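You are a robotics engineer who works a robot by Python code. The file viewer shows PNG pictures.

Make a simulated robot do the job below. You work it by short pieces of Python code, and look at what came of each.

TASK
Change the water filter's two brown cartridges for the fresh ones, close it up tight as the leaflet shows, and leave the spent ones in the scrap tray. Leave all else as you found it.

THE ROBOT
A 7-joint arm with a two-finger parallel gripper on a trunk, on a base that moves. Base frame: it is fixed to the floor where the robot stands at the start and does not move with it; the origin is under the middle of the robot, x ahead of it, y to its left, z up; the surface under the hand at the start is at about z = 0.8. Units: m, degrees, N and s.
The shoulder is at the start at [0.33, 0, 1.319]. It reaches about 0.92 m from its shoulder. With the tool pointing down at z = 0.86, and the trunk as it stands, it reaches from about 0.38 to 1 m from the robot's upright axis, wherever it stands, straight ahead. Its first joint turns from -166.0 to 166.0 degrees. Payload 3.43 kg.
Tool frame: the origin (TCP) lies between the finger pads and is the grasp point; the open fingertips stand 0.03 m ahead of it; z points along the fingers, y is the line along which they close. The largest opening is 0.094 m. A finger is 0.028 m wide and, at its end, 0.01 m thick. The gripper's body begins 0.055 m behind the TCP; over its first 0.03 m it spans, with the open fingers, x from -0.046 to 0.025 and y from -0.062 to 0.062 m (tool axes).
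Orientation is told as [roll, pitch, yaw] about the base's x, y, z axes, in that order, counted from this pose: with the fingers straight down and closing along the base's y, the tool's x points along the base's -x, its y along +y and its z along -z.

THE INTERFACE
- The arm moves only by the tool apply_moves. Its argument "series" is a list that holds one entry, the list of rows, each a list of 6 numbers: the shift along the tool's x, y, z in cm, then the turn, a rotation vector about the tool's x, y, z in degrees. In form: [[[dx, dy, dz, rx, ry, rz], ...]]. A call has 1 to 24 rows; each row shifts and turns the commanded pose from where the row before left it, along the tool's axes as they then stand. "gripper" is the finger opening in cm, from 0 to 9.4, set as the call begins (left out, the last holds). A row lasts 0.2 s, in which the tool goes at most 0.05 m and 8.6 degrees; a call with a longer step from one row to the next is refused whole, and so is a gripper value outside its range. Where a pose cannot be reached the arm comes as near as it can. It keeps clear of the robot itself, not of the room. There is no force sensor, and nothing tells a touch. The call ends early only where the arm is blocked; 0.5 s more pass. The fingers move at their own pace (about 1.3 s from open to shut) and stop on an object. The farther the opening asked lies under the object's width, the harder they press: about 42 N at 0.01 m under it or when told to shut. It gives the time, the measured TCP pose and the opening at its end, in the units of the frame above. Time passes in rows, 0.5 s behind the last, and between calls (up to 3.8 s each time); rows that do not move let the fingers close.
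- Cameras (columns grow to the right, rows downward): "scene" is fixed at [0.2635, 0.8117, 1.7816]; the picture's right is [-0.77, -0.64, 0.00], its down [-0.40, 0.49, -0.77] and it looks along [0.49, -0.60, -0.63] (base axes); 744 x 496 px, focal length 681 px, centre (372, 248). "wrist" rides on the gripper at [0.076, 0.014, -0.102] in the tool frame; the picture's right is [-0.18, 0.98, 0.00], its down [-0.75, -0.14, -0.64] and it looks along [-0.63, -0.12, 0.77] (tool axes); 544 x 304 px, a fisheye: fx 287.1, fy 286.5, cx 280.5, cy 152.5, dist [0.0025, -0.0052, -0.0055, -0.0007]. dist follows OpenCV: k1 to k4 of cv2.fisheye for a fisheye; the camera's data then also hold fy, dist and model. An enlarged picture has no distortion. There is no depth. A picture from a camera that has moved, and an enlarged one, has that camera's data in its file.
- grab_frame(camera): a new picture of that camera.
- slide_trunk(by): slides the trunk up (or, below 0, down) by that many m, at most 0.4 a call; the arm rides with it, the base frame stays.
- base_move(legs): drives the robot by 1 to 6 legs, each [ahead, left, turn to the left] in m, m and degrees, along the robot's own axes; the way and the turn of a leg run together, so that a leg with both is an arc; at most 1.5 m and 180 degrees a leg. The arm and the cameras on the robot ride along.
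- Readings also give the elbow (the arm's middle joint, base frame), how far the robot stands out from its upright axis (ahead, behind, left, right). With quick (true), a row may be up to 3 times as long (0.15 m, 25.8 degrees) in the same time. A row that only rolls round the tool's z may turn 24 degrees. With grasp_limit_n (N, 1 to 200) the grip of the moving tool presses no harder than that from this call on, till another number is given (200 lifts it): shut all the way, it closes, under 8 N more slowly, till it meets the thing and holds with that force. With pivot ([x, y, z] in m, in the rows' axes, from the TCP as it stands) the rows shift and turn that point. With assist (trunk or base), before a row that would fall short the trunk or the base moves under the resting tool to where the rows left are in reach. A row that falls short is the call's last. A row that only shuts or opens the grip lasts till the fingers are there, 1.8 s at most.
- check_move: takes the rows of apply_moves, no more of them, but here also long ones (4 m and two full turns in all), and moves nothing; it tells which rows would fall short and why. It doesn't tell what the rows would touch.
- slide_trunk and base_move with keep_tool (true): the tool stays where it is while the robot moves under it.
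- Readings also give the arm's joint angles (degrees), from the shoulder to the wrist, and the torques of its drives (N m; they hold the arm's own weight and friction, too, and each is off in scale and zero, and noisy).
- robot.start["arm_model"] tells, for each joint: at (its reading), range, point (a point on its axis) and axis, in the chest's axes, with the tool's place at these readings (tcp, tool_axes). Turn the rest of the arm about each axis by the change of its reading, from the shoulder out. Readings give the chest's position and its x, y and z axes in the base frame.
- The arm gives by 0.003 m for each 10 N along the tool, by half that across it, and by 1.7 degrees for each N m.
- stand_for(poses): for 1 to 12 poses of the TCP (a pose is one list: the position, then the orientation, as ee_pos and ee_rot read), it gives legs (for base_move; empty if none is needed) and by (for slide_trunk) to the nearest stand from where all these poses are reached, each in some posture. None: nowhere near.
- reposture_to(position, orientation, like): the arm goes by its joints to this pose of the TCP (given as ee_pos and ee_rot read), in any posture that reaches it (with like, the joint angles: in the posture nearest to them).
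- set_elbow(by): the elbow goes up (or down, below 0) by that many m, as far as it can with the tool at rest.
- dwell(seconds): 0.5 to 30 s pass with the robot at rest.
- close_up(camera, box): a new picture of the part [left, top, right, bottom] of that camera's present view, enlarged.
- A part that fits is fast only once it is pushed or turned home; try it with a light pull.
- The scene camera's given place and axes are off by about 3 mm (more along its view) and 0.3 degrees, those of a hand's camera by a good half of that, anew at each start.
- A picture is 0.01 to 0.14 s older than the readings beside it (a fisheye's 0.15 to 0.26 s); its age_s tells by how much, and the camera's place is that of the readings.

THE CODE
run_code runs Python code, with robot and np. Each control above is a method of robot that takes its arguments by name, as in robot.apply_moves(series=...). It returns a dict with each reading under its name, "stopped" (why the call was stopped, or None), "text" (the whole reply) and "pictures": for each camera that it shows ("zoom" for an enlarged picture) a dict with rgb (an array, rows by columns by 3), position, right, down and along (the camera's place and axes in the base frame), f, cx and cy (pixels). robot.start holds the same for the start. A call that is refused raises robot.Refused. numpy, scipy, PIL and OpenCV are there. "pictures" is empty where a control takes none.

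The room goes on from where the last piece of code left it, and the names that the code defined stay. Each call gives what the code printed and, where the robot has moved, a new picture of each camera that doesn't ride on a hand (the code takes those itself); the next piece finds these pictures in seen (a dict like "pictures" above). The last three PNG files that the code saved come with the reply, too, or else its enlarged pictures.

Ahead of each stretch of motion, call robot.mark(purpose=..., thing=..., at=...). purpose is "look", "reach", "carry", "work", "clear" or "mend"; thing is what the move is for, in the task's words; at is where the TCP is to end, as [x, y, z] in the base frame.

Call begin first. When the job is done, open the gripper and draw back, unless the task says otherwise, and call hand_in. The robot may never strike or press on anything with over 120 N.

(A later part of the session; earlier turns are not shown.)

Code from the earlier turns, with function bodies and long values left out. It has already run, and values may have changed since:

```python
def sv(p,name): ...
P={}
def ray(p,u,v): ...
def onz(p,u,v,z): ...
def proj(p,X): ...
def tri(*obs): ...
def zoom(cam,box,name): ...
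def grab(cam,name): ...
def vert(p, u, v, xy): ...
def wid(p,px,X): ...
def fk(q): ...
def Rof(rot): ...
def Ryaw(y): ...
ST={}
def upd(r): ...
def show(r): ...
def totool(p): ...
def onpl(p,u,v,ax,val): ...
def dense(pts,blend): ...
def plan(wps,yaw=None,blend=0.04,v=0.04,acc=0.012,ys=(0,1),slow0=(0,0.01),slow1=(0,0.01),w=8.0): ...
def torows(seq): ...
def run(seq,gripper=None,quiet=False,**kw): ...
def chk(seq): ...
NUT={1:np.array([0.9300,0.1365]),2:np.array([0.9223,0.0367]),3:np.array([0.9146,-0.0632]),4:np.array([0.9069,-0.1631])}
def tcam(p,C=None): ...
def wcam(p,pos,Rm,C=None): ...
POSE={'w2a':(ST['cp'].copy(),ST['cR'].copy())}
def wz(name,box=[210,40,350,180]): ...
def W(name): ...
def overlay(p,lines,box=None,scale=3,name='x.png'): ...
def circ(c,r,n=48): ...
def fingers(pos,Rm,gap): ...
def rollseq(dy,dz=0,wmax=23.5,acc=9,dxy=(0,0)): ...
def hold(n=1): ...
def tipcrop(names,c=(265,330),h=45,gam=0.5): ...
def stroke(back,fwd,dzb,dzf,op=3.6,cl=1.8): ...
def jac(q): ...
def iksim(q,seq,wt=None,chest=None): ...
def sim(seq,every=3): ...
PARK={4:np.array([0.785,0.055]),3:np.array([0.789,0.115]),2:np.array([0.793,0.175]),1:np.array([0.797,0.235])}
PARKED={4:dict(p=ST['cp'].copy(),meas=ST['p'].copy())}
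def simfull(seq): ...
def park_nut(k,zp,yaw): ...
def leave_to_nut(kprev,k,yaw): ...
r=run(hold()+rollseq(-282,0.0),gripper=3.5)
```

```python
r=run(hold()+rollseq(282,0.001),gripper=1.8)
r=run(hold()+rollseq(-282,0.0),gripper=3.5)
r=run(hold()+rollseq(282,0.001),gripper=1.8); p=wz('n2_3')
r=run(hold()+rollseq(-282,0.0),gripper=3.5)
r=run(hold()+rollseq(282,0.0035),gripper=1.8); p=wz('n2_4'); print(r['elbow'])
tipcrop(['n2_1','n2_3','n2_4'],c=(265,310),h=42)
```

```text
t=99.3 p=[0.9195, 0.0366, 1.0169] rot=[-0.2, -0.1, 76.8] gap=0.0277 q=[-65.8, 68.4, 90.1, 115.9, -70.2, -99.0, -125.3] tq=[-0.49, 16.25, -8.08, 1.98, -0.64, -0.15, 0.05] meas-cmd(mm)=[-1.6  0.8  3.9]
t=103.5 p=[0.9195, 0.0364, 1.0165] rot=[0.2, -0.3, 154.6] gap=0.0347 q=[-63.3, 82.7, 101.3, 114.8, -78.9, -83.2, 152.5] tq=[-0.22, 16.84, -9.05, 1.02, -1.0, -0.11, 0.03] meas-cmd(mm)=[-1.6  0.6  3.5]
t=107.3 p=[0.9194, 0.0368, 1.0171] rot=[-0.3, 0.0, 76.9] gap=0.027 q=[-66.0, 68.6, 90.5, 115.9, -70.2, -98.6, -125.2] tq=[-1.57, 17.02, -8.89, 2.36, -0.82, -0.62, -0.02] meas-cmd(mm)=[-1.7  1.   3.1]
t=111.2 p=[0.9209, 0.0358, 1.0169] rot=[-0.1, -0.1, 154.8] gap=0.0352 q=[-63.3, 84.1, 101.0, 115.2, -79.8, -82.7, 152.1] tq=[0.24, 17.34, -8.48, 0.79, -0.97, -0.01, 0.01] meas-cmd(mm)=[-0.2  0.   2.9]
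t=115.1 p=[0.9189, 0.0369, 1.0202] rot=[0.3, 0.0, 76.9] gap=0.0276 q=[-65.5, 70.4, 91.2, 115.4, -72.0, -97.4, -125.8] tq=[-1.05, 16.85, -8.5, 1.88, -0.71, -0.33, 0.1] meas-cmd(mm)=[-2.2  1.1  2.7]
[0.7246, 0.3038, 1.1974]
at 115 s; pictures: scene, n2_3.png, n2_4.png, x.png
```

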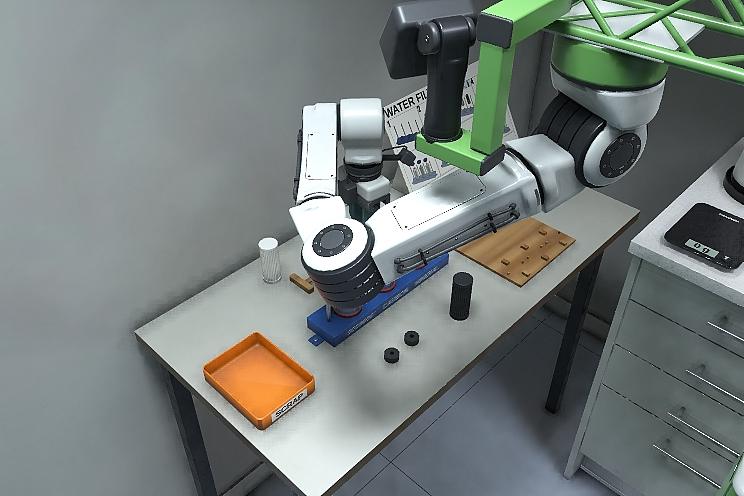

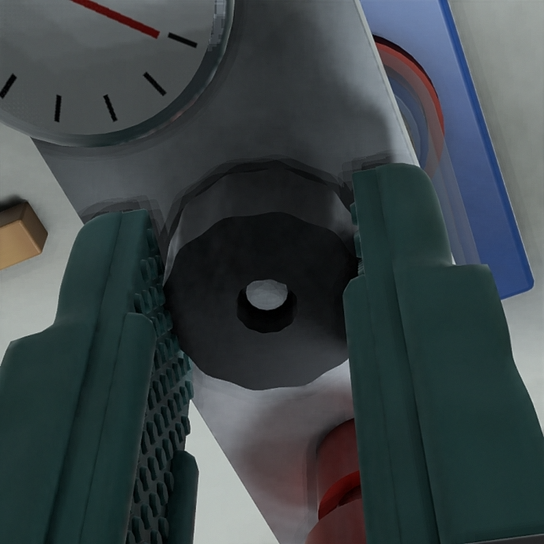

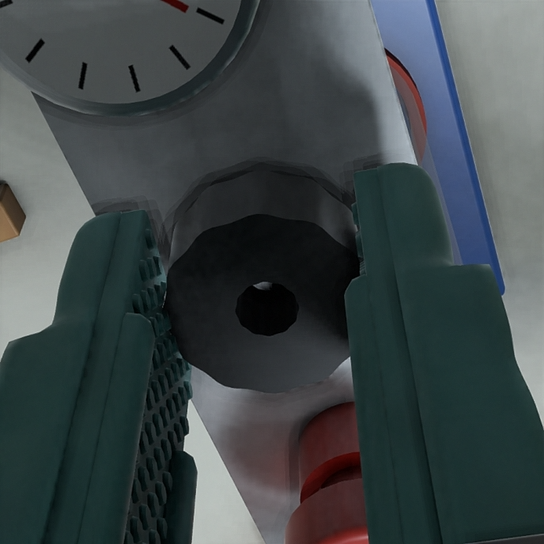

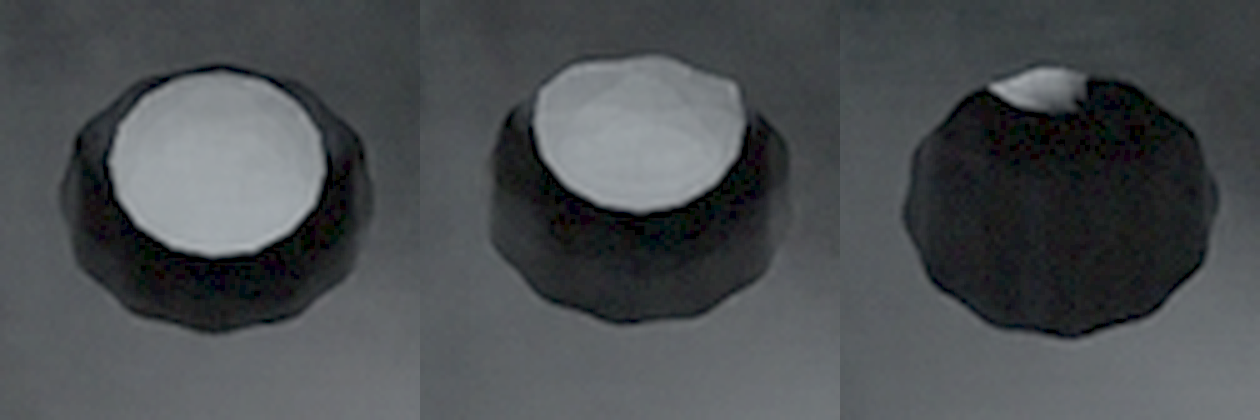

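```python
park_nut(2,0.8362,-40)
leave_to_nut(2,1,-188)
```

```text
22 rows; q end [-95.  72. 125. 112. -58. -67.  11.] elbow end [0.55  0.348 1.186] elbow min z 1.186 at [0.55  0.348 1.186] j7 [-127.   11.] j6 [-100.  -67.] j4 [112. 128.]
t=119.9 p=[0.7922, 0.1773, 0.839] rot=[0.0, 0.3, -40.1] gap=0.0276 q=[-95.4, 72.0, 123.8, 112.4, -58.4, -68.4, 11.4] tq=[-0.27, 15.11, -6.82, 3.13, -0.79, 0.04, 0.07] meas-cmd(mm)=[-0.8  2.3  2.8]
22 rows; q end [-73.  98. 107. 110. -92. -71. 152.] elbow end [0.692 0.342 1.359] elbow min z 1.187 at [0.547 0.348 1.187] j7 [ 11. 152.] j6 [-73. -67.] j4 [110. 125.]
t=120.6 p=[0.7922, 0.1775, 0.8386] rot=[0.0, 0.3, -40.1] gap=0.0344 q=[-95.4, 72.0, 123.8, 112.3, -58.4, -68.3, 11.4] tq=[-0.19, 15.47, -6.8, 3.7, -0.84, -0.14, 0.05] meas-cmd(mm)=[-0.8  2.5  2.4]
t=125.3 p=[0.9274, 0.1364, 1.053] rot=[0.3, 0.1, 171.8] gap=0.0344 q=[-76.2, 79.9, 91.9, 110.7, -80.1, -91.7, 153.8] tq=[-0.74, 18.11, -9.32, 1.86, -0.85, 0.08, 0.03] meas-cmd(mm)=[-0.7  0.9  3. ]
[0.6719, 0.3465, 1.252]  a turn about the tool's z of: [10.0, -330.0]
trun
at 125 s; pictures: scene, park2.png, hov1.png
```

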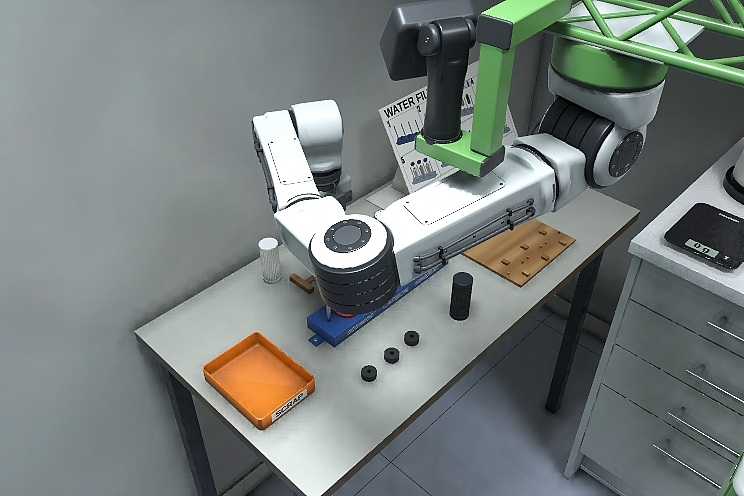

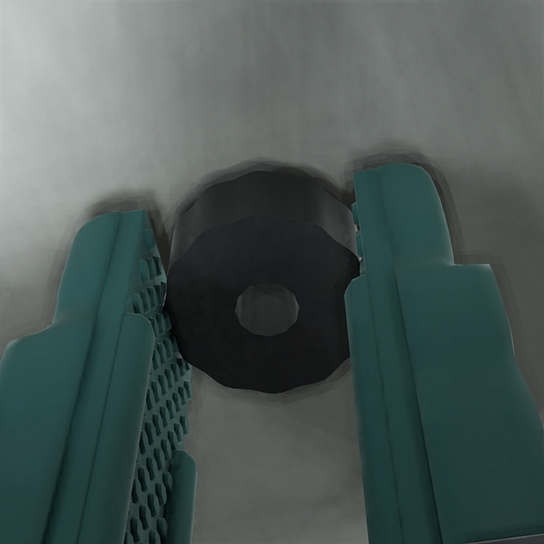

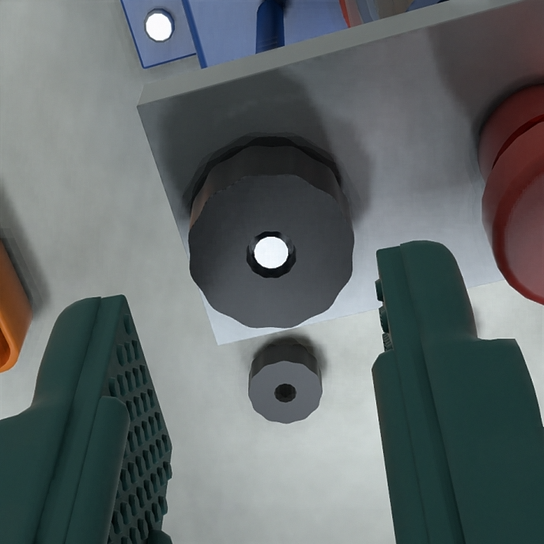

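```python
t=tcam(P['hov1'])
for z in (0.078,0.080,0.082,0.084):
    c1,c2=onpl(t,139,104,2,z),onpl(t,217,344,2,z); print(z,c1,c2,np.linalg.norm(c1-c2),'nut',onpl(t,271.5,254.5,2,z-0.018))
t=tcam(P['w2a'])
for z in (0.093,0.0945):
    c1,c2=onpl(t,161,297,2,z),onpl(t,395,257,2,z); print(z,np.linalg.norm(c1-c2))
print('parked2',onz(W('hov1'),285,393,0.816),PARK[2],'parked4',onz(W('hov2'),304,418,0.816),PARK[4])
S=seen['scene']; p=zoom('scene',[340,310,460,390],'s_park')
```

```text
0.078 [ 0.0256 -0.0178  0.078 ] [-0.023 -0.015  0.078] 0.0486395705829597 nut [0.0025 0.0011 0.06  ]
0.08 [ 0.025  -0.0182  0.08  ] [-0.0241 -0.0153  0.08  ] 0.04918212017116896 nut [0.0015 0.0009 0.062 ]
0.082 [ 0.0244 -0.0185  0.082 ] [-0.0252 -0.0157  0.082 ] 0.049724669759378205 nut [0.0006 0.0007 0.064 ]
0.084 [ 0.0238 -0.0189  0.084 ] [-0.0263 -0.016   0.084 ] 0.050267219347587475 nut [-0.0003  0.0005  0.066 ]
0.093 0.04972985122851285
0.0945 0.05011376670377158
parked2 [0.7952 0.1745 0.816 ] [0.793 0.175] parked4 [0.7906 0.1126 0.816 ] [0.785 0.055]
at 125 s; pictures: s_park.png
```

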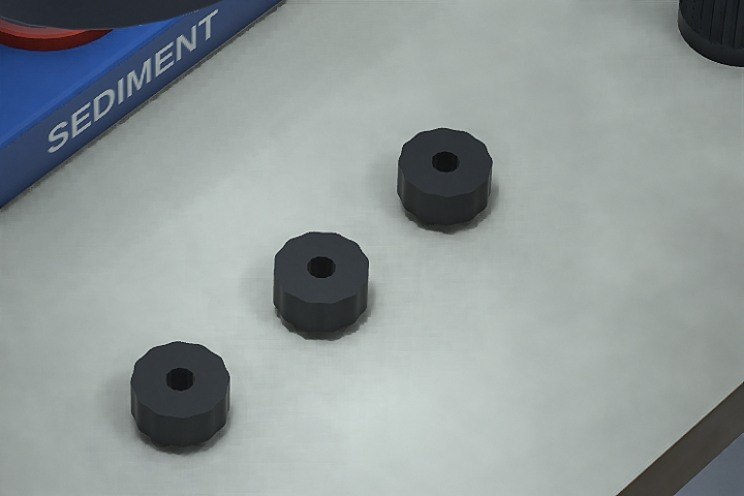

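```python
ST['cp']=ST['cp']+np.array([0,0,0.0026])
for k in (2,3): PARKED[k]['p']=PARKED[k]['p']+np.array([0,0,0.0018])
NUT[1]=NUT[1]+np.array([0.0003,-0.0004])
r=run(plan([[*NUT[1],1.0105]],v=0.02,slow1=(0.025,0.011)))
p=wz('n1_0')
robot.mark(purpose='work',thing='filter nut 1: unscrew',at=[*NUT[1],1.017])
for n in range(4):
    r=run(hold()+rollseq(282,0.001 if n<3 else 0.0035),gripper=1.8); p=wz(f'n1_{n+1}')
    if n<3: r=run(hold()+rollseq(-282,0.0),gripper=3.5)
print(r['elbow'])
tipcrop(['n1_0','n1_1','n1_3','n1_4'],c=(265,310),h=38)
```

```text
t=126.7 p=[0.9279, 0.1374, 1.0108] rot=[0.3, 0.1, 171.9] gap=0.0344 q=[-76.5, 76.5, 95.6, 109.4, -75.6, -89.1, 154.6] tq=[0.29, 17.45, -8.64, 1.98, -0.87, 0.04, -0.02] meas-cmd(mm)=[-0.5  2.3  0.3]
t=130.5 p=[0.9277, 0.1358, 1.013] rot=[0.1, -0.1, 93.9] gap=0.0277 q=[-77.1, 67.0, 87.8, 109.7, -68.9, -99.7, -124.2] tq=[1.35, 15.65, -8.01, 3.16, -1.42, 0.0, -0.05] meas-cmd(mm)=[-0.7  0.7  1.5]
t=134.3 p=[0.9267, 0.135, 1.0122] rot=[-0.2, -0.2, 171.6] gap=0.035 q=[-75.1, 82.4, 100.1, 109.2, -79.3, -83.3, 152.9] tq=[0.11, 18.19, -8.98, 0.58, -0.96, 0.07, 0.01] meas-cmd(mm)=[-1.7 -0.1  0.7]
t=138.2 p=[0.9282, 0.1354, 1.0125] rot=[0.2, 0.1, 94.0] gap=0.027 q=[-77.2, 66.1, 86.9, 109.8, -68.4, -100.7, -123.8] tq=[0.76, 17.89, -10.85, 3.7, -1.0, 0.63, -0.01] meas-cmd(mm)=[-0.2  0.3  0. ]
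t=142.0 p=[0.9283, 0.1368, 1.0145] rot=[-0.1, -0.1, 171.7] gap=0.0348 q=[-75.4, 82.3, 99.6, 109.3, -79.3, -83.7, 153.3] tq=[-0.05, 18.41, -8.82, 1.25, -0.99, 0.0, -0.02] meas-cmd(mm)=[-0.1  1.7  2. ]
t=146.1 p=[0.9276, 0.1369, 1.0134] rot=[-0.1, -0.1, 94.1] gap=0.0278 q=[-77.1, 68.9, 89.0, 109.9, -70.3, -97.9, -125.0] tq=[-0.2, 17.42, -9.71, 2.73, -0.82, -0.02, 0.03] meas-cmd(mm)=[-0.8  1.8 -0.1]
t=149.8 p=[0.9269, 0.1354, 1.0154] rot=[0.1, 0.2, 171.7] gap=0.0347 q=[-75.6, 81.4, 99.3, 109.5, -78.7, -84.0, 153.3] tq=[-0.6, 18.29, -9.02, 0.27, -1.02, -0.13, 0.06] meas-cmd(mm)=[-1.5  0.3  1.9]
t=153.6 p=[0.9288, 0.1357, 1.0184] rot=[0.3, -0.1, 94.0] gap=0.0274 q=[-76.9, 69.3, 88.7, 109.8, -70.8, -98.2, -125.2] tq=[-0.37, 17.05, -9.06, 2.96, -0.83, 0.0, 0.08] meas-cmd(mm)=[0.4 0.6 1.4]
[0.6622, 0.3301, 1.1913]
at 154 s; pictures: scene, n1_3.png, n1_4.png, x.png
```

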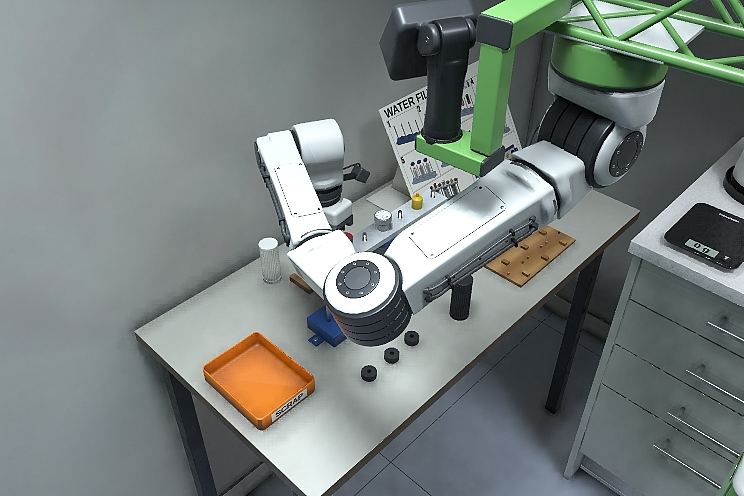

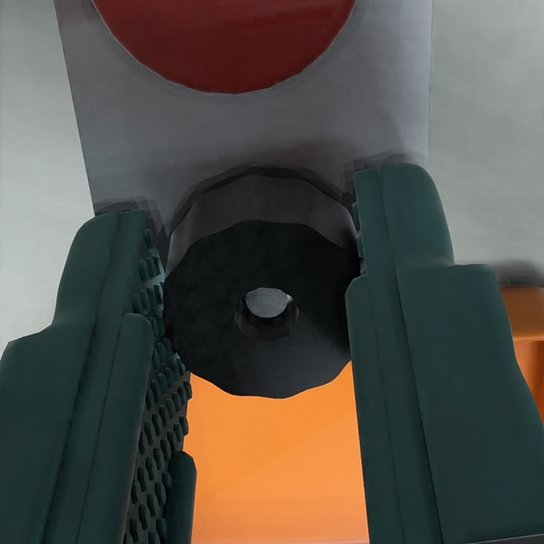

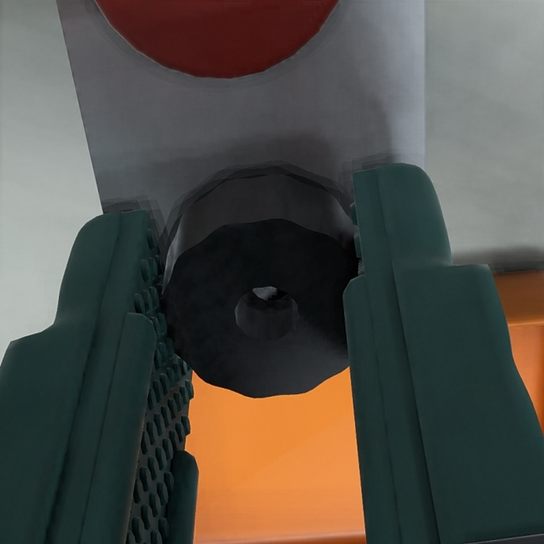

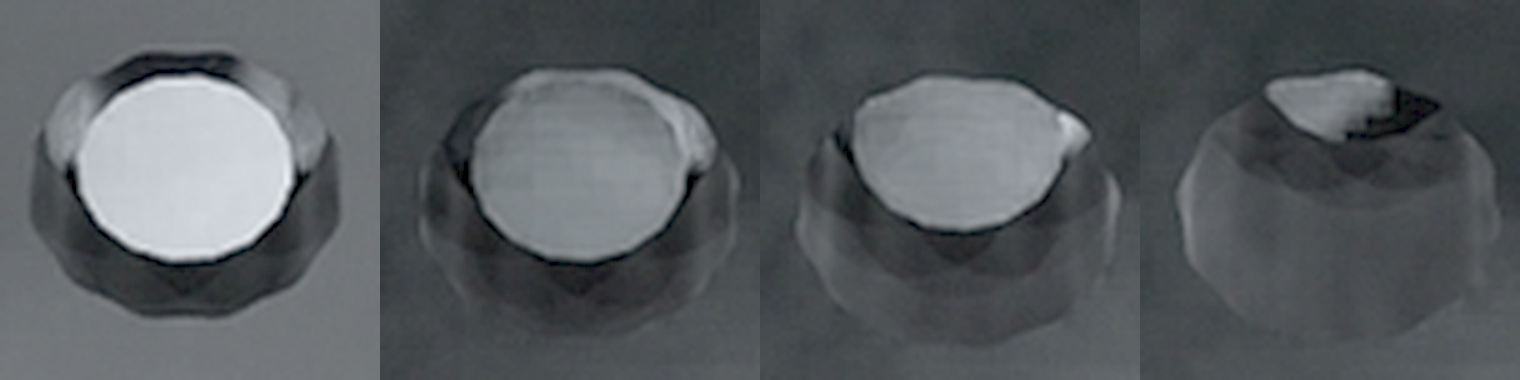

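```python
park_nut(1,0.8342,-35)
BARC=(NUT[2]+NUT[3])/2; print(BARC)
YB=-94.45
seq=plan([[*ST['cp'][:2],1.02],[*BARC,1.11],[*BARC,1.055]],yaw=YB,blend=[0.10,0.04],ys=(0.05,0.85),slow0=(0.012,0.012),w=8.4); sim(seq)
for (p_,y_) in seq: print(np.round(p_,3),round(y_))
```

```text
24 rows; q end [-101.   70.  120.  105.  -61.  -69.   20.] elbow end [0.515 0.343 1.174] elbow min z 1.174 at [0.515 0.343 1.174] j7 [-126.   20.] j6 [-101.  -69.] j4 [105. 120.]
t=158.7 p=[0.7949, 0.2352, 0.8385] rot=[-0.2, 0.1, -35.0] gap=0.0274 q=[-101.2, 70.4, 119.5, 105.5, -61.5, -69.2, 20.3] tq=[-0.15, 15.59, -6.15, 2.13, -0.48, 0.24, 0.11] meas-cmd(mm)=[-2.1  0.2  4.3]
[ 0.9168 -0.0141]
16 rows; q end [-56.  88.  98. 117. -84. -83.  33.] elbow end [0.787 0.287 1.301] elbow min z 1.179 at [0.514 0.345 1.179] j7 [19. 38.] j6 [-86. -69.] j4 [106. 125.]
[0.797 0.235 0.842] -35
[0.797 0.235 0.856] -35
[0.797 0.235 0.881] -36
[0.797 0.235 0.916] -39
[0.798 0.232 0.955] -46
[0.804 0.22  0.991] -54
[0.815 0.198 1.021] -61
[0.829 0.169 1.042] -68
[0.845 0.136 1.056] -76
[0.861 0.102 1.068] -83
[0.877 0.069 1.08 ] -90
[0.893 0.036 1.092] -94
[0.909 0.002 1.1  ] -94
[ 0.917 -0.013  1.08 ] -94
[ 0.917 -0.014  1.062] -94
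[ 0.917 -0.014  1.055] -94
at 159 s; pictures: scene, park1.png
```

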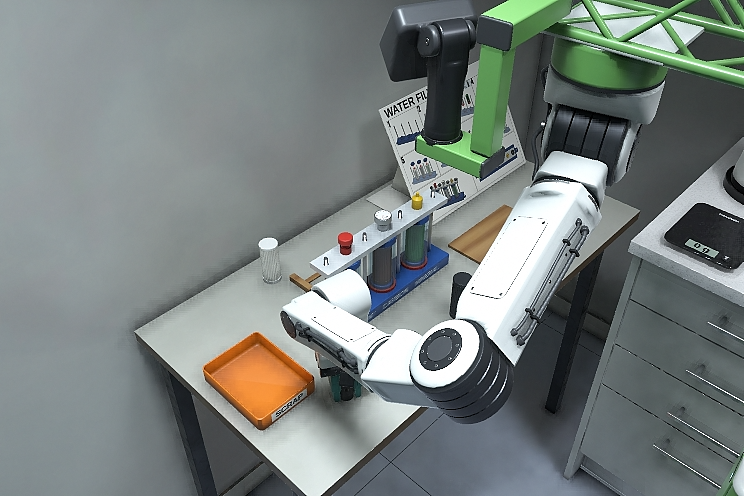

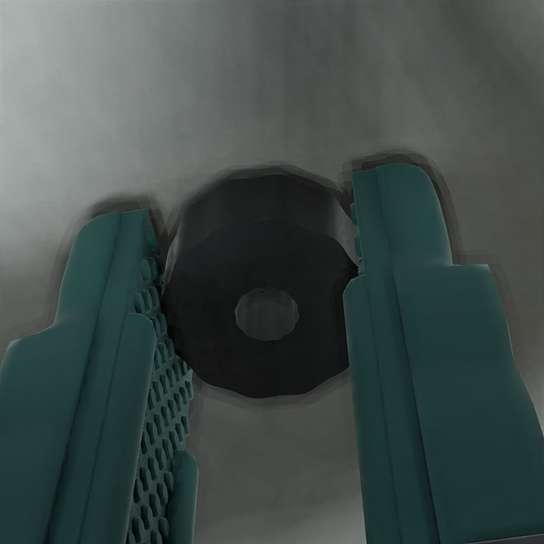

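```python
robot.mark(purpose='clear',thing='filter nut 1',at=[*ST['cp'][:2],0.87])
r=run(hold(),gripper=3.5)
robot.mark(purpose='reach',thing='filter top bar',at=[*BARC,0.992])
r=run(seq,gripper=6.8); print(r['elbow'])
p=wz('hb',[180,0,400,200]); w=grab('wrist','hbf'); POSE['hbf']=POSE['hb']; p=wz('hb2',[340,40,520,220])
```

```text
t=159.7 p=[0.7957, 0.2355, 0.8353] rot=[-0.2, 0.1, -35.0] gap=0.0354 q=[-101.2, 70.2, 119.6, 105.2, -61.4, -69.0, 20.4] tq=[-0.53, 16.53, -8.01, 3.63, -0.87, -0.08, 0.09] meas-cmd(mm)=[-1.3  0.5  1.1]
t=163.3 p=[0.9168, -0.013, 1.0574] rot=[-0.1, 0.2, -94.5] gap=0.0683 q=[-57.0, 78.1, 91.0, 117.7, -79.0, -94.8, 34.2] tq=[0.12, 16.55, -8.39, 1.52, -0.81, 0.0, -0.01] meas-cmd(mm)=[-0.   1.1  2.4]
[0.7791, 0.2847, 1.2427]
at 163 s; pictures: scene, hb.png, hbf.png, hb2.png
```

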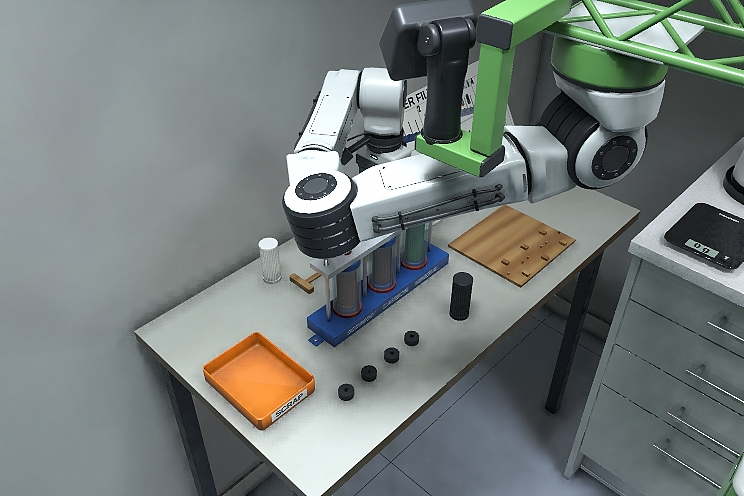

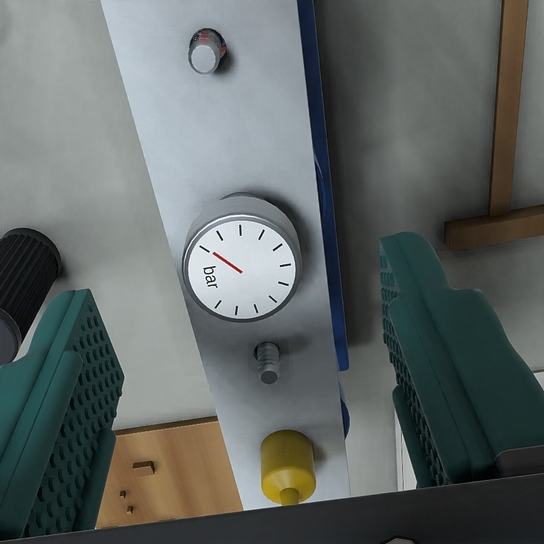

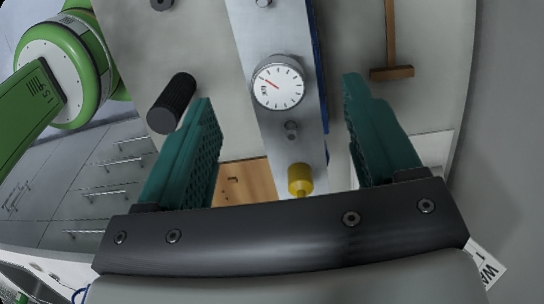

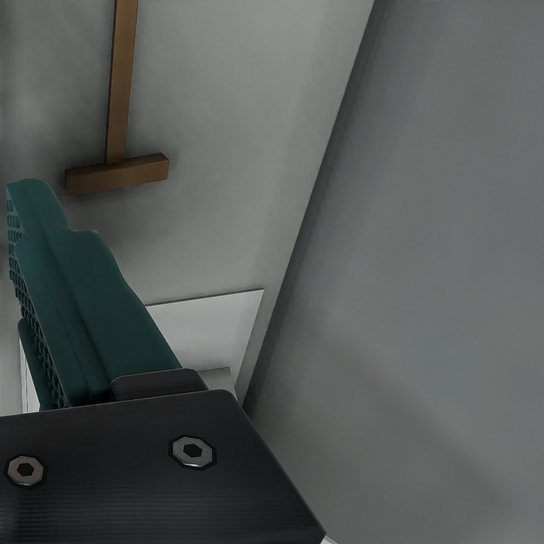

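```python
ST['cp']=ST['cp']+np.array([0,0,0.0015])
for n in ('hb','hbf','hb2'): POSE[n]=(ST['cp'].copy(),ST['cR'].copy())
h=W('hb')
print('rod2',onz(h,204,59,0.988),NUT[2],'rod3',onz(h,269,377,0.988),NUT[3],'gauge',onz(h,241,270,1.0044),BARC)
t=tcam(P['hb'])
for z in (0.084,0.0855,0.087):
    print(z,[np.round(onpl(t,u,v,2,z)[:2],4) for u,v in [(100,0),(243,510),(297,0),(349,495)]])
h2=W('hb2')
for z in (0.810,0.812):
  print('rest far',[onz(h2,u,v,z) for u,v in [(66,177),(168,160),(68,195),(168,178)]])
print('spine',onz(h2,116,0,0.803),onz(h2,138,0,0.803))
print('leaflet foot',onz(h2,263,290,0.8),onz(h2,145,305,0.8), 'table back edge',onz(h2,372,0,0.799),onz(h2,241,405,0.799))
print('dark',onz(W('hbf'),161,120,0.894))
```

```text
rod2 [0.921  0.0365 0.988 ] [0.9211 0.0358] rod3 [ 0.9133 -0.063   0.988 ] [ 0.9126 -0.0639] gauge [ 0.917  -0.0128  1.0044] [ 0.9168 -0.0141]
0.084 [array([ 0.066 , -0.0243]), array([-0.1348, -0.0254]), array([0.0567, 0.0252]), array([-0.1336,  0.0239])]
0.0855 [array([ 0.066 , -0.0246]), array([-0.1365, -0.0257]), array([0.0566, 0.0252]), array([-0.1353,  0.024 ])]
0.087 [array([ 0.0659, -0.0249]), array([-0.1382, -0.026 ]), array([0.0564, 0.0253]), array([-0.137,  0.024])]
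rest far [array([ 1.0159, -0.1148,  0.81  ]), array([ 1.0807, -0.1203,  0.81  ]), array([ 1.0165, -0.1282,  0.81  ]), array([ 1.0815, -0.1332,  0.81  ])]
rest far [array([ 1.0155, -0.1137,  0.812 ]), array([ 1.0799, -0.1192,  0.812 ]), array([ 1.0161, -0.1271,  0.812 ]), array([ 1.0807, -0.1321,  0.812 ])]
spine [ 1.05   -0.0203  0.803 ] [ 1.0619 -0.0235  0.803 ]
leaflet foot [ 1.1642 -0.2565  0.8   ] [ 1.0741 -0.2475  0.8   ] table back edge [ 1.1907 -0.0589  0.799 ] [ 1.167  -0.3957  0.799 ]
dark [ 0.7601 -0.0672  0.894 ]
at 163 s; pictures: none, as the robot has not moved
```

```python
BARG=np.array([0.9168,-0.0137,0.9925]); YB=-94.6
r=run(plan([BARG],yaw=YB,v=0.025,slow1=(0.025,0.011)))
p=wz('b0',[180,0,400,200]); p=zoom('scene',[325,200,445,280],'s_b0')
```

```text
t=164.8 p=[0.9168, -0.0133, 0.9923] rot=[0.0, 0.3, -94.5] gap=0.0683 q=[-58.0, 73.0, 97.5, 115.3, -71.4, -90.8, 36.3] tq=[-0.06, 16.03, -8.43, 2.03, -0.82, -0.04, 0.14] meas-cmd(mm)=[ 0.   0.4 -0.2]
at 165 s; pictures: scene, b0.png, s_b0.png
```

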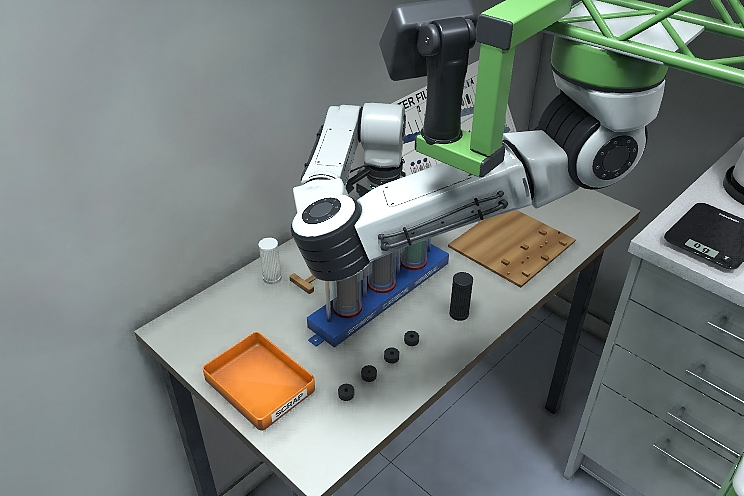

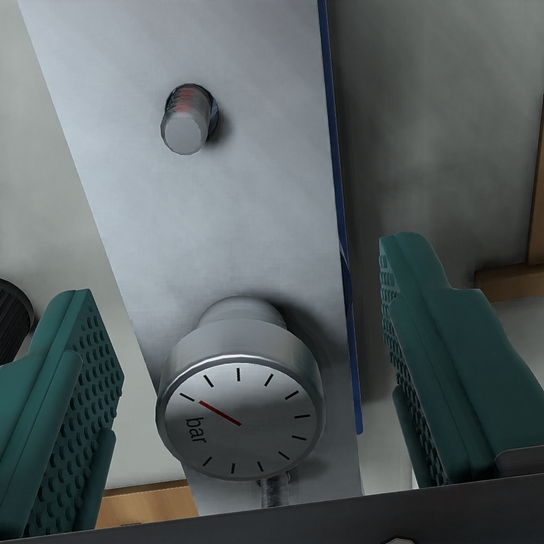

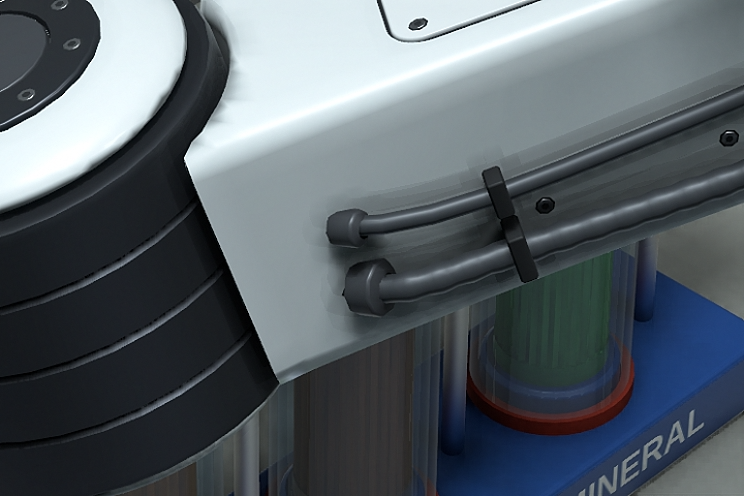

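```python
t=tcam(P['b0'])
for z in (0.020,0.0215,0.023):
    print(z,[np.round(onpl(t,u,v,2,z)[:2],4) for u,v in [(18,0),(200,513),(317,0),(363,495)]])
print(tri((W('hb'),204,59),(W('b0'),184,134)), tri((W('hb'),241,270),(W('b0'),240,421)))
```

```text
0.02 [array([ 0.0726, -0.024 ]), array([-0.0603, -0.0245]), array([0.0634, 0.0251]), array([-0.0613,  0.0251])]
0.0215 [array([ 0.0726, -0.0245]), array([-0.062 , -0.0249]), array([0.0632, 0.0252]), array([-0.0631,  0.0252])]
0.023 [array([ 0.0725, -0.025 ]), array([-0.0637, -0.0254]), array([0.063 , 0.0254]), array([-0.0648,  0.0253])]
(array([0.9204, 0.0358, 0.9832]), [0.0001, 0.0001]) (array([ 0.9168, -0.0134,  1.0031]), [0.0, 0.0])
at 165 s; pictures: none, as the robot has not moved
```

```python
robot.mark(purpose='carry',thing='filter top bar',at=[1.056,-0.024,0.846])
r=run(hold(),gripper=3.6); p=wz('b1',[180,0,400,200]); BARPOSE=(ST['cp'].copy(),ST['p'].copy(),ST['rot'].copy())
r=run(plan([BARG+[0,0,0.05]],v=0.012,slow0=(0.03,0.007)))
p=wz('b2',[180,0,400,200]); p=zoom('scene',[290,180,470,300],'s_b2')
```

```text
t=165.7 p=[0.9167, -0.0135, 0.9927] rot=[0.0, 0.2, -94.7] gap=0.0496 q=[-58.0, 73.0, 97.5, 115.3, -71.4, -90.8, 36.6] tq=[0.21, 16.62, -8.56, 2.32, -0.89, -0.07, 0.01] meas-cmd(mm)=[-0.1  0.2  0.2]
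t=167.6 p=[0.9171, -0.0141, 1.0413] rot=[0.0, 0.2, -94.7] gap=0.0495 q=[-57.3, 76.6, 92.6, 117.2, -76.9, -93.9, 35.1] tq=[0.36, 17.58, -9.39, 2.13, -1.17, -0.16, 0.03] meas-cmd(mm)=[ 0.3 -0.4 -1.2]
at 168 s; pictures: scene, b1.png, b2.png, s_b2.png
```

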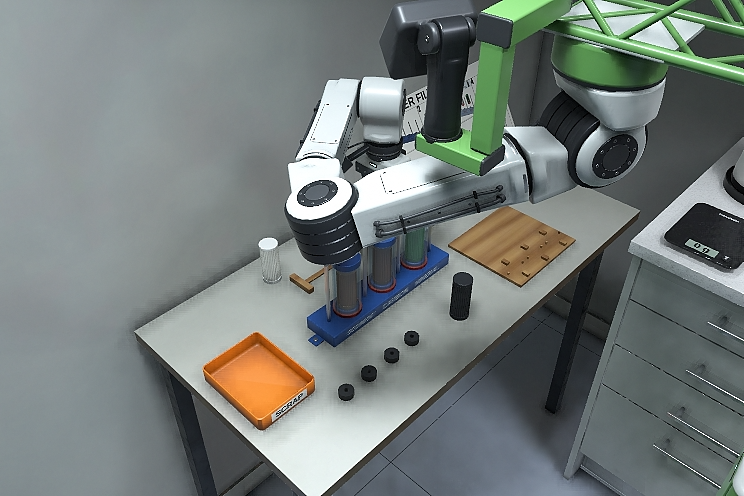

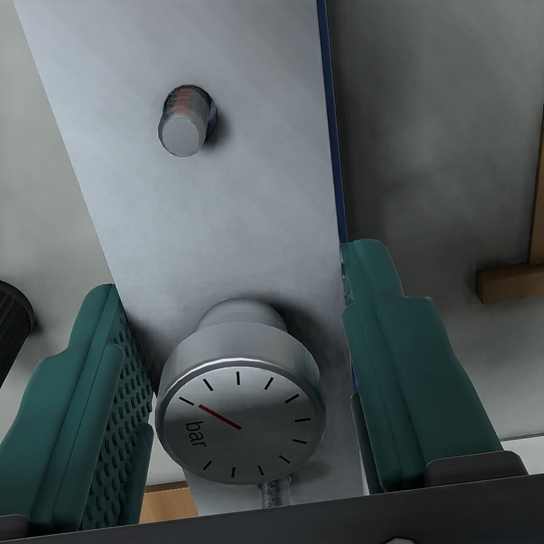

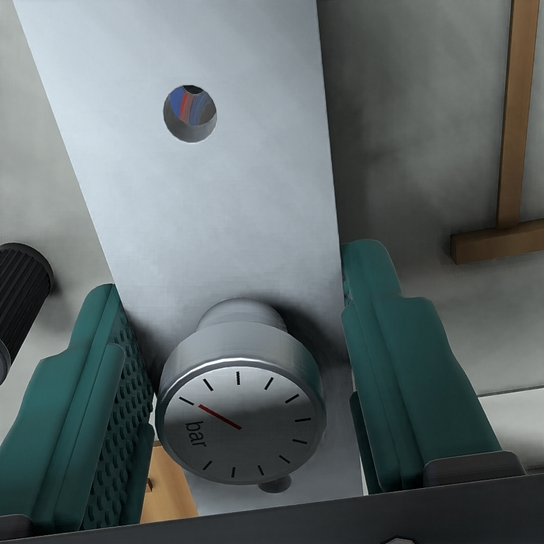

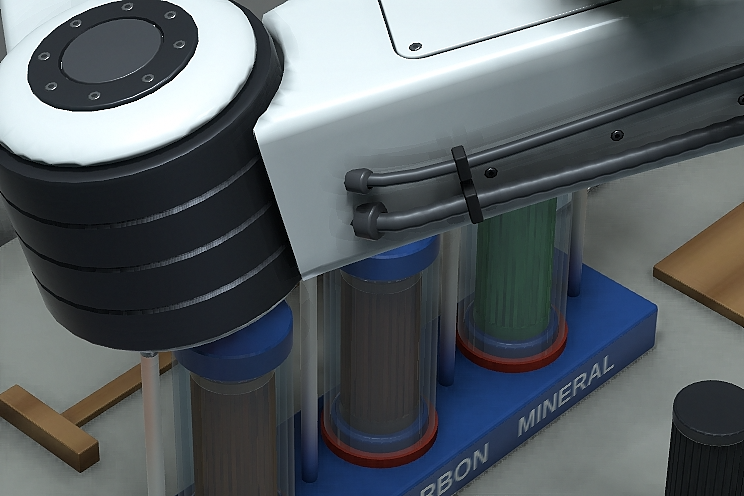

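```python
REST=np.array([1.056,-0.024,0.8455])
seq=plan([[0.93,-0.015,1.055],[*REST[:2],1.055],REST],blend=[0.015,0.07],v=0.035,acc=0.009,slow1=(0.014,0.005))
o=sim(seq)
for (p_,y_),x in zip(seq,o): print(np.round(p_,3),np.round(x[1],3),np.round(x[0]))
```

```text
15 rows; q end [-41.  63.  98.  72. -66. -75.  58.] elbow end [0.823 0.188 1.15 ] elbow min z 1.15 at [0.823 0.188 1.15 ] j7 [35. 58.] j6 [-94. -75.] j4 [ 72. 116.]
[ 0.922 -0.014  1.047] [0.778 0.283 1.236] [-57.  77.  92. 116. -77. -94.  35.]
[ 0.935 -0.015  1.054] [0.786 0.279 1.241] [-55.  78.  91. 114. -78. -94.  36.]
[ 0.96  -0.017  1.055] [0.796 0.27  1.245] [-53.  78.  90. 109. -79. -94.  39.]
[ 0.992 -0.019  1.055] [0.811 0.256 1.248] [-50.  78.  89. 102. -79. -93.  43.]
[ 1.026 -0.022  1.047] [0.825 0.241 1.247] [-47.  78.  89.  95. -78. -92.  47.]
[ 1.049 -0.024  1.022] [0.834 0.227 1.236] [-44.  77.  90.  88. -77. -90.  50.]
[ 1.056 -0.024  0.987] [0.834 0.219 1.219] [-43.  74.  92.  85. -74. -87.  52.]
[ 1.056 -0.024  0.952] [0.831 0.214 1.202] [-43.  72.  94.  83. -72. -84.  53.]
[ 1.056 -0.024  0.918] [0.828 0.207 1.185] [-42.  69.  95.  80. -70. -81.  54.]
[ 1.056 -0.024  0.889] [0.826 0.201 1.171] [-42.  67.  97.  77. -68. -79.  56.]
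[ 1.056 -0.024  0.87 ] [0.824 0.196 1.162] [-41.  65.  97.  75. -67. -77.  57.]
[ 1.056 -0.024  0.86 ] [0.824 0.193 1.157] [-41.  64.  98.  74. -67. -76.  57.]
[ 1.056 -0.024  0.855] [0.823 0.191 1.154] [-41.  64.  98.  73. -67. -76.  57.]
[ 1.056 -0.024  0.85 ] [0.823 0.19  1.152] [-41.  64.  98.  73. -67. -75.  58.]
[ 1.056 -0.024  0.846] [0.823 0.188 1.15 ] [-41.  63.  98.  72. -66. -75.  58.]
at 168 s; pictures: none, as the robot has not moved
```

```python
r=run(seq); print(r['elbow'])
p=wz('b3',[180,0,400,200]); w=grab('wrist','b3f'); p=zoom('scene',[250,200,400,300],'s_b3')
```

```text
t=170.8 p=[1.0551, -0.0238, 0.8459] rot=[0.0, 0.3, -94.8] gap=0.0495 q=[-41.1, 63.2, 97.9, 73.0, -65.8, -75.7, 57.9] tq=[0.05, 21.34, -8.88, 3.3, -0.98, 0.03, -0.05] meas-cmd(mm)=[-0.9  0.2  0.4]
[0.8214, 0.1901, 1.1491]
at 171 s; pictures: scene, b3.png, b3f.png, s_b3.png
```

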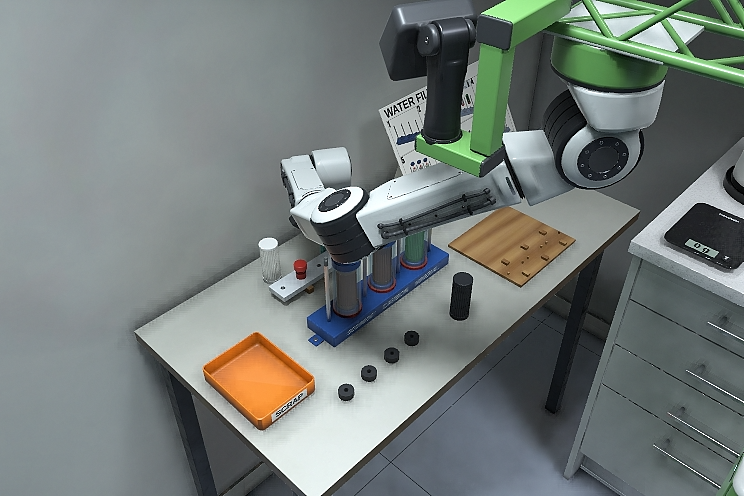

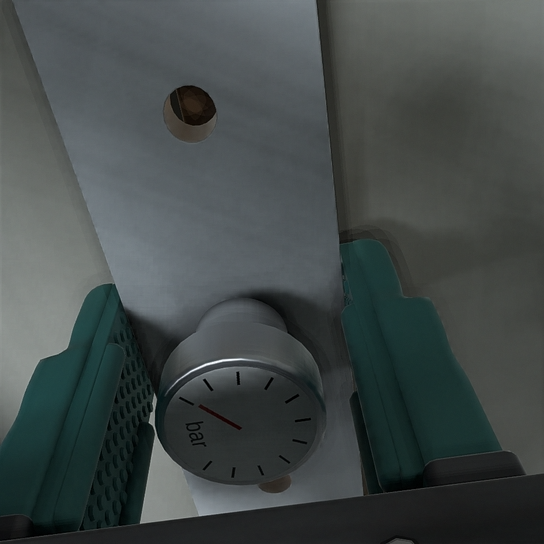

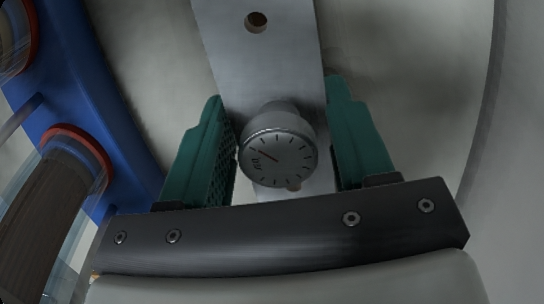

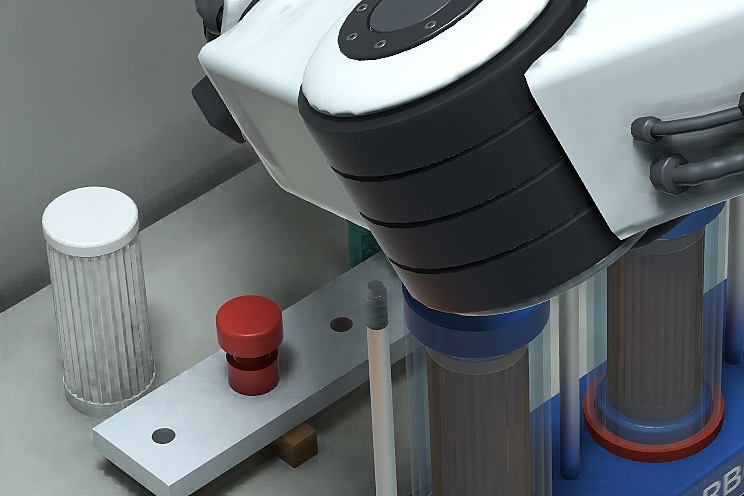

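```python
BARREST=(ST['cp'].copy(),ST['p'].copy())
p=zoom('scene',[305,250,405,325],'s_cap'); p=wz('b4',[0,90,170,304])
```

```text
at 171 s; pictures: s_cap.png, b4.png
```

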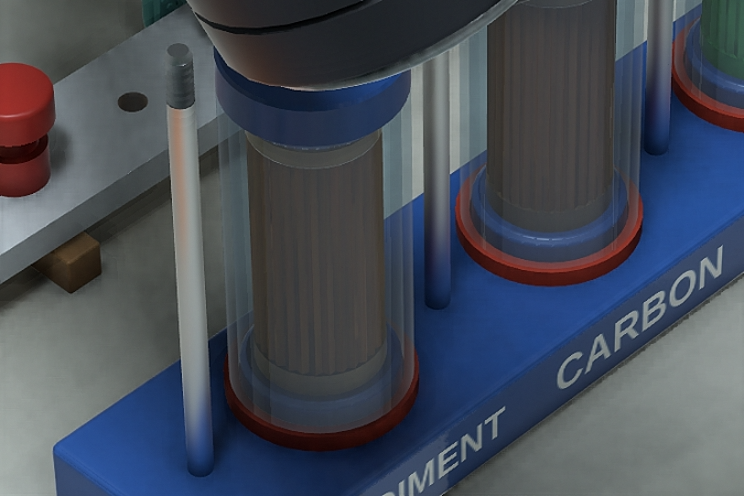

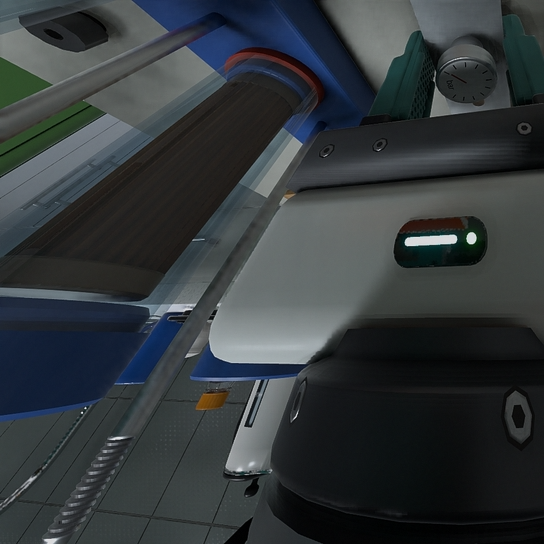

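```python
T1=(NUT[1]+NUT[2])/2; T2=BARG[:2].copy(); print(T1,T2)
sc=P['s_cap']; print(proj(sc,[*NUT[1],0.988]),proj(sc,[*NUT[1],0.828]),proj(sc,[*NUT[2],0.828]))
off=np.array([0.0012,0.0008])
c=T1+off
overlay(sc,[(circ([*c,0.958],0.028),(255,255,0)),(circ([*c,0.950],0.028),(255,0,0)),(circ([*c,0.832],0.030),(0,255,0)),(circ([*c,0.935],0.020),(0,255,255)),(circ([*c,0.840],0.020),(0,255,255))],box=[150,20,480,480],scale=3)
```

```text
[0.9247 0.0854] [ 0.9168 -0.0137]
[184.1222  50.1759] [206.8751 463.7719] [440.8708 297.2194]
at 171 s; pictures: x.png
```

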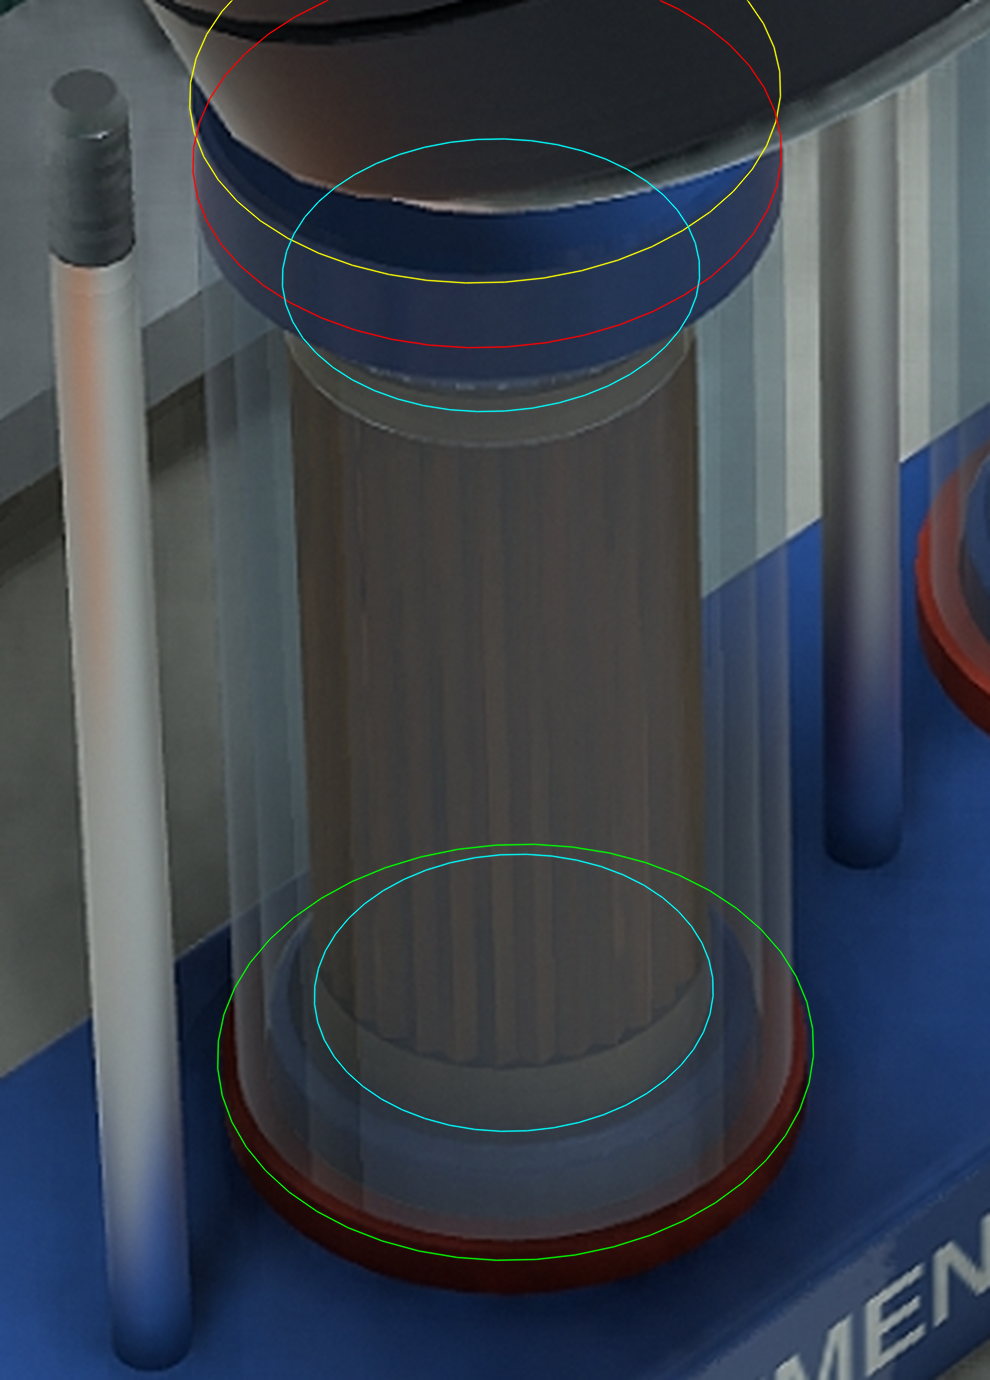

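```python
robot.mark(purpose='clear',thing='filter top bar',at=[*REST[:2],0.92])
r=run(hold(),gripper=7.2); p=wz('b5',[180,0,400,200])
YT=-94.5
seq=plan([[*REST[:2],1.06],[*T1,1.075],[*T1,1.02]],yaw=YT,blend=[0.08,0.04],slow0=(0.012,0.012)); sim(seq)
for (p_,y_) in seq: print(np.round(p_,3))
robot.mark(purpose='reach',thing='sediment tube with its cap',at=[*T1,0.945])
r=run(seq)
p=wz('t1h',[190,0,370,180]); w=grab('wrist','t1hf'); POSE['t1hf']=POSE['t1h']
```

```text
t=171.8 p=[1.0535, -0.0241, 0.8449] rot=[0.0, 0.2, -94.8] gap=0.0722 q=[-41.2, 63.2, 98.0, 73.2, -65.7, -75.7, 57.8] tq=[-0.23, 20.86, -7.91, 2.84, -0.89, -0.06, 0.06] meas-cmd(mm)=[-2.5 -0.1 -0.6]
14 rows; q end [-71.  76.  94. 113. -75. -92.  53.] elbow end [0.699 0.327 1.225] elbow min z 1.151 at [0.821 0.19  1.151] j7 [49. 58.] j6 [-95. -76.] j4 [ 74. 114.]
[ 1.056 -0.024  0.853]
[ 1.056 -0.024  0.866]
[ 1.056 -0.024  0.89 ]
[ 1.056 -0.024  0.925]
[ 1.056 -0.024  0.963]
[ 1.055 -0.023  1.001]
[ 1.044 -0.014  1.036]
[1.021 0.005 1.059]
[0.993 0.029 1.067]
[0.964 0.053 1.071]
[0.936 0.076 1.067]
[0.925 0.085 1.044]
[0.925 0.085 1.026]
[0.925 0.085 1.02 ]
t=175.0 p=[0.925, 0.0864, 1.0184] rot=[-0.1, 0.2, -94.8] gap=0.0722 q=[-71.0, 76.5, 94.9, 113.0, -75.6, -91.0, 52.4] tq=[0.25, 17.09, -8.71, 1.56, -0.82, -0.05, 0.0] meas-cmd(mm)=[ 0.3  1.  -1.6]
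at 175 s; pictures: scene, b5.png, t1h.png, t1hf.png
```

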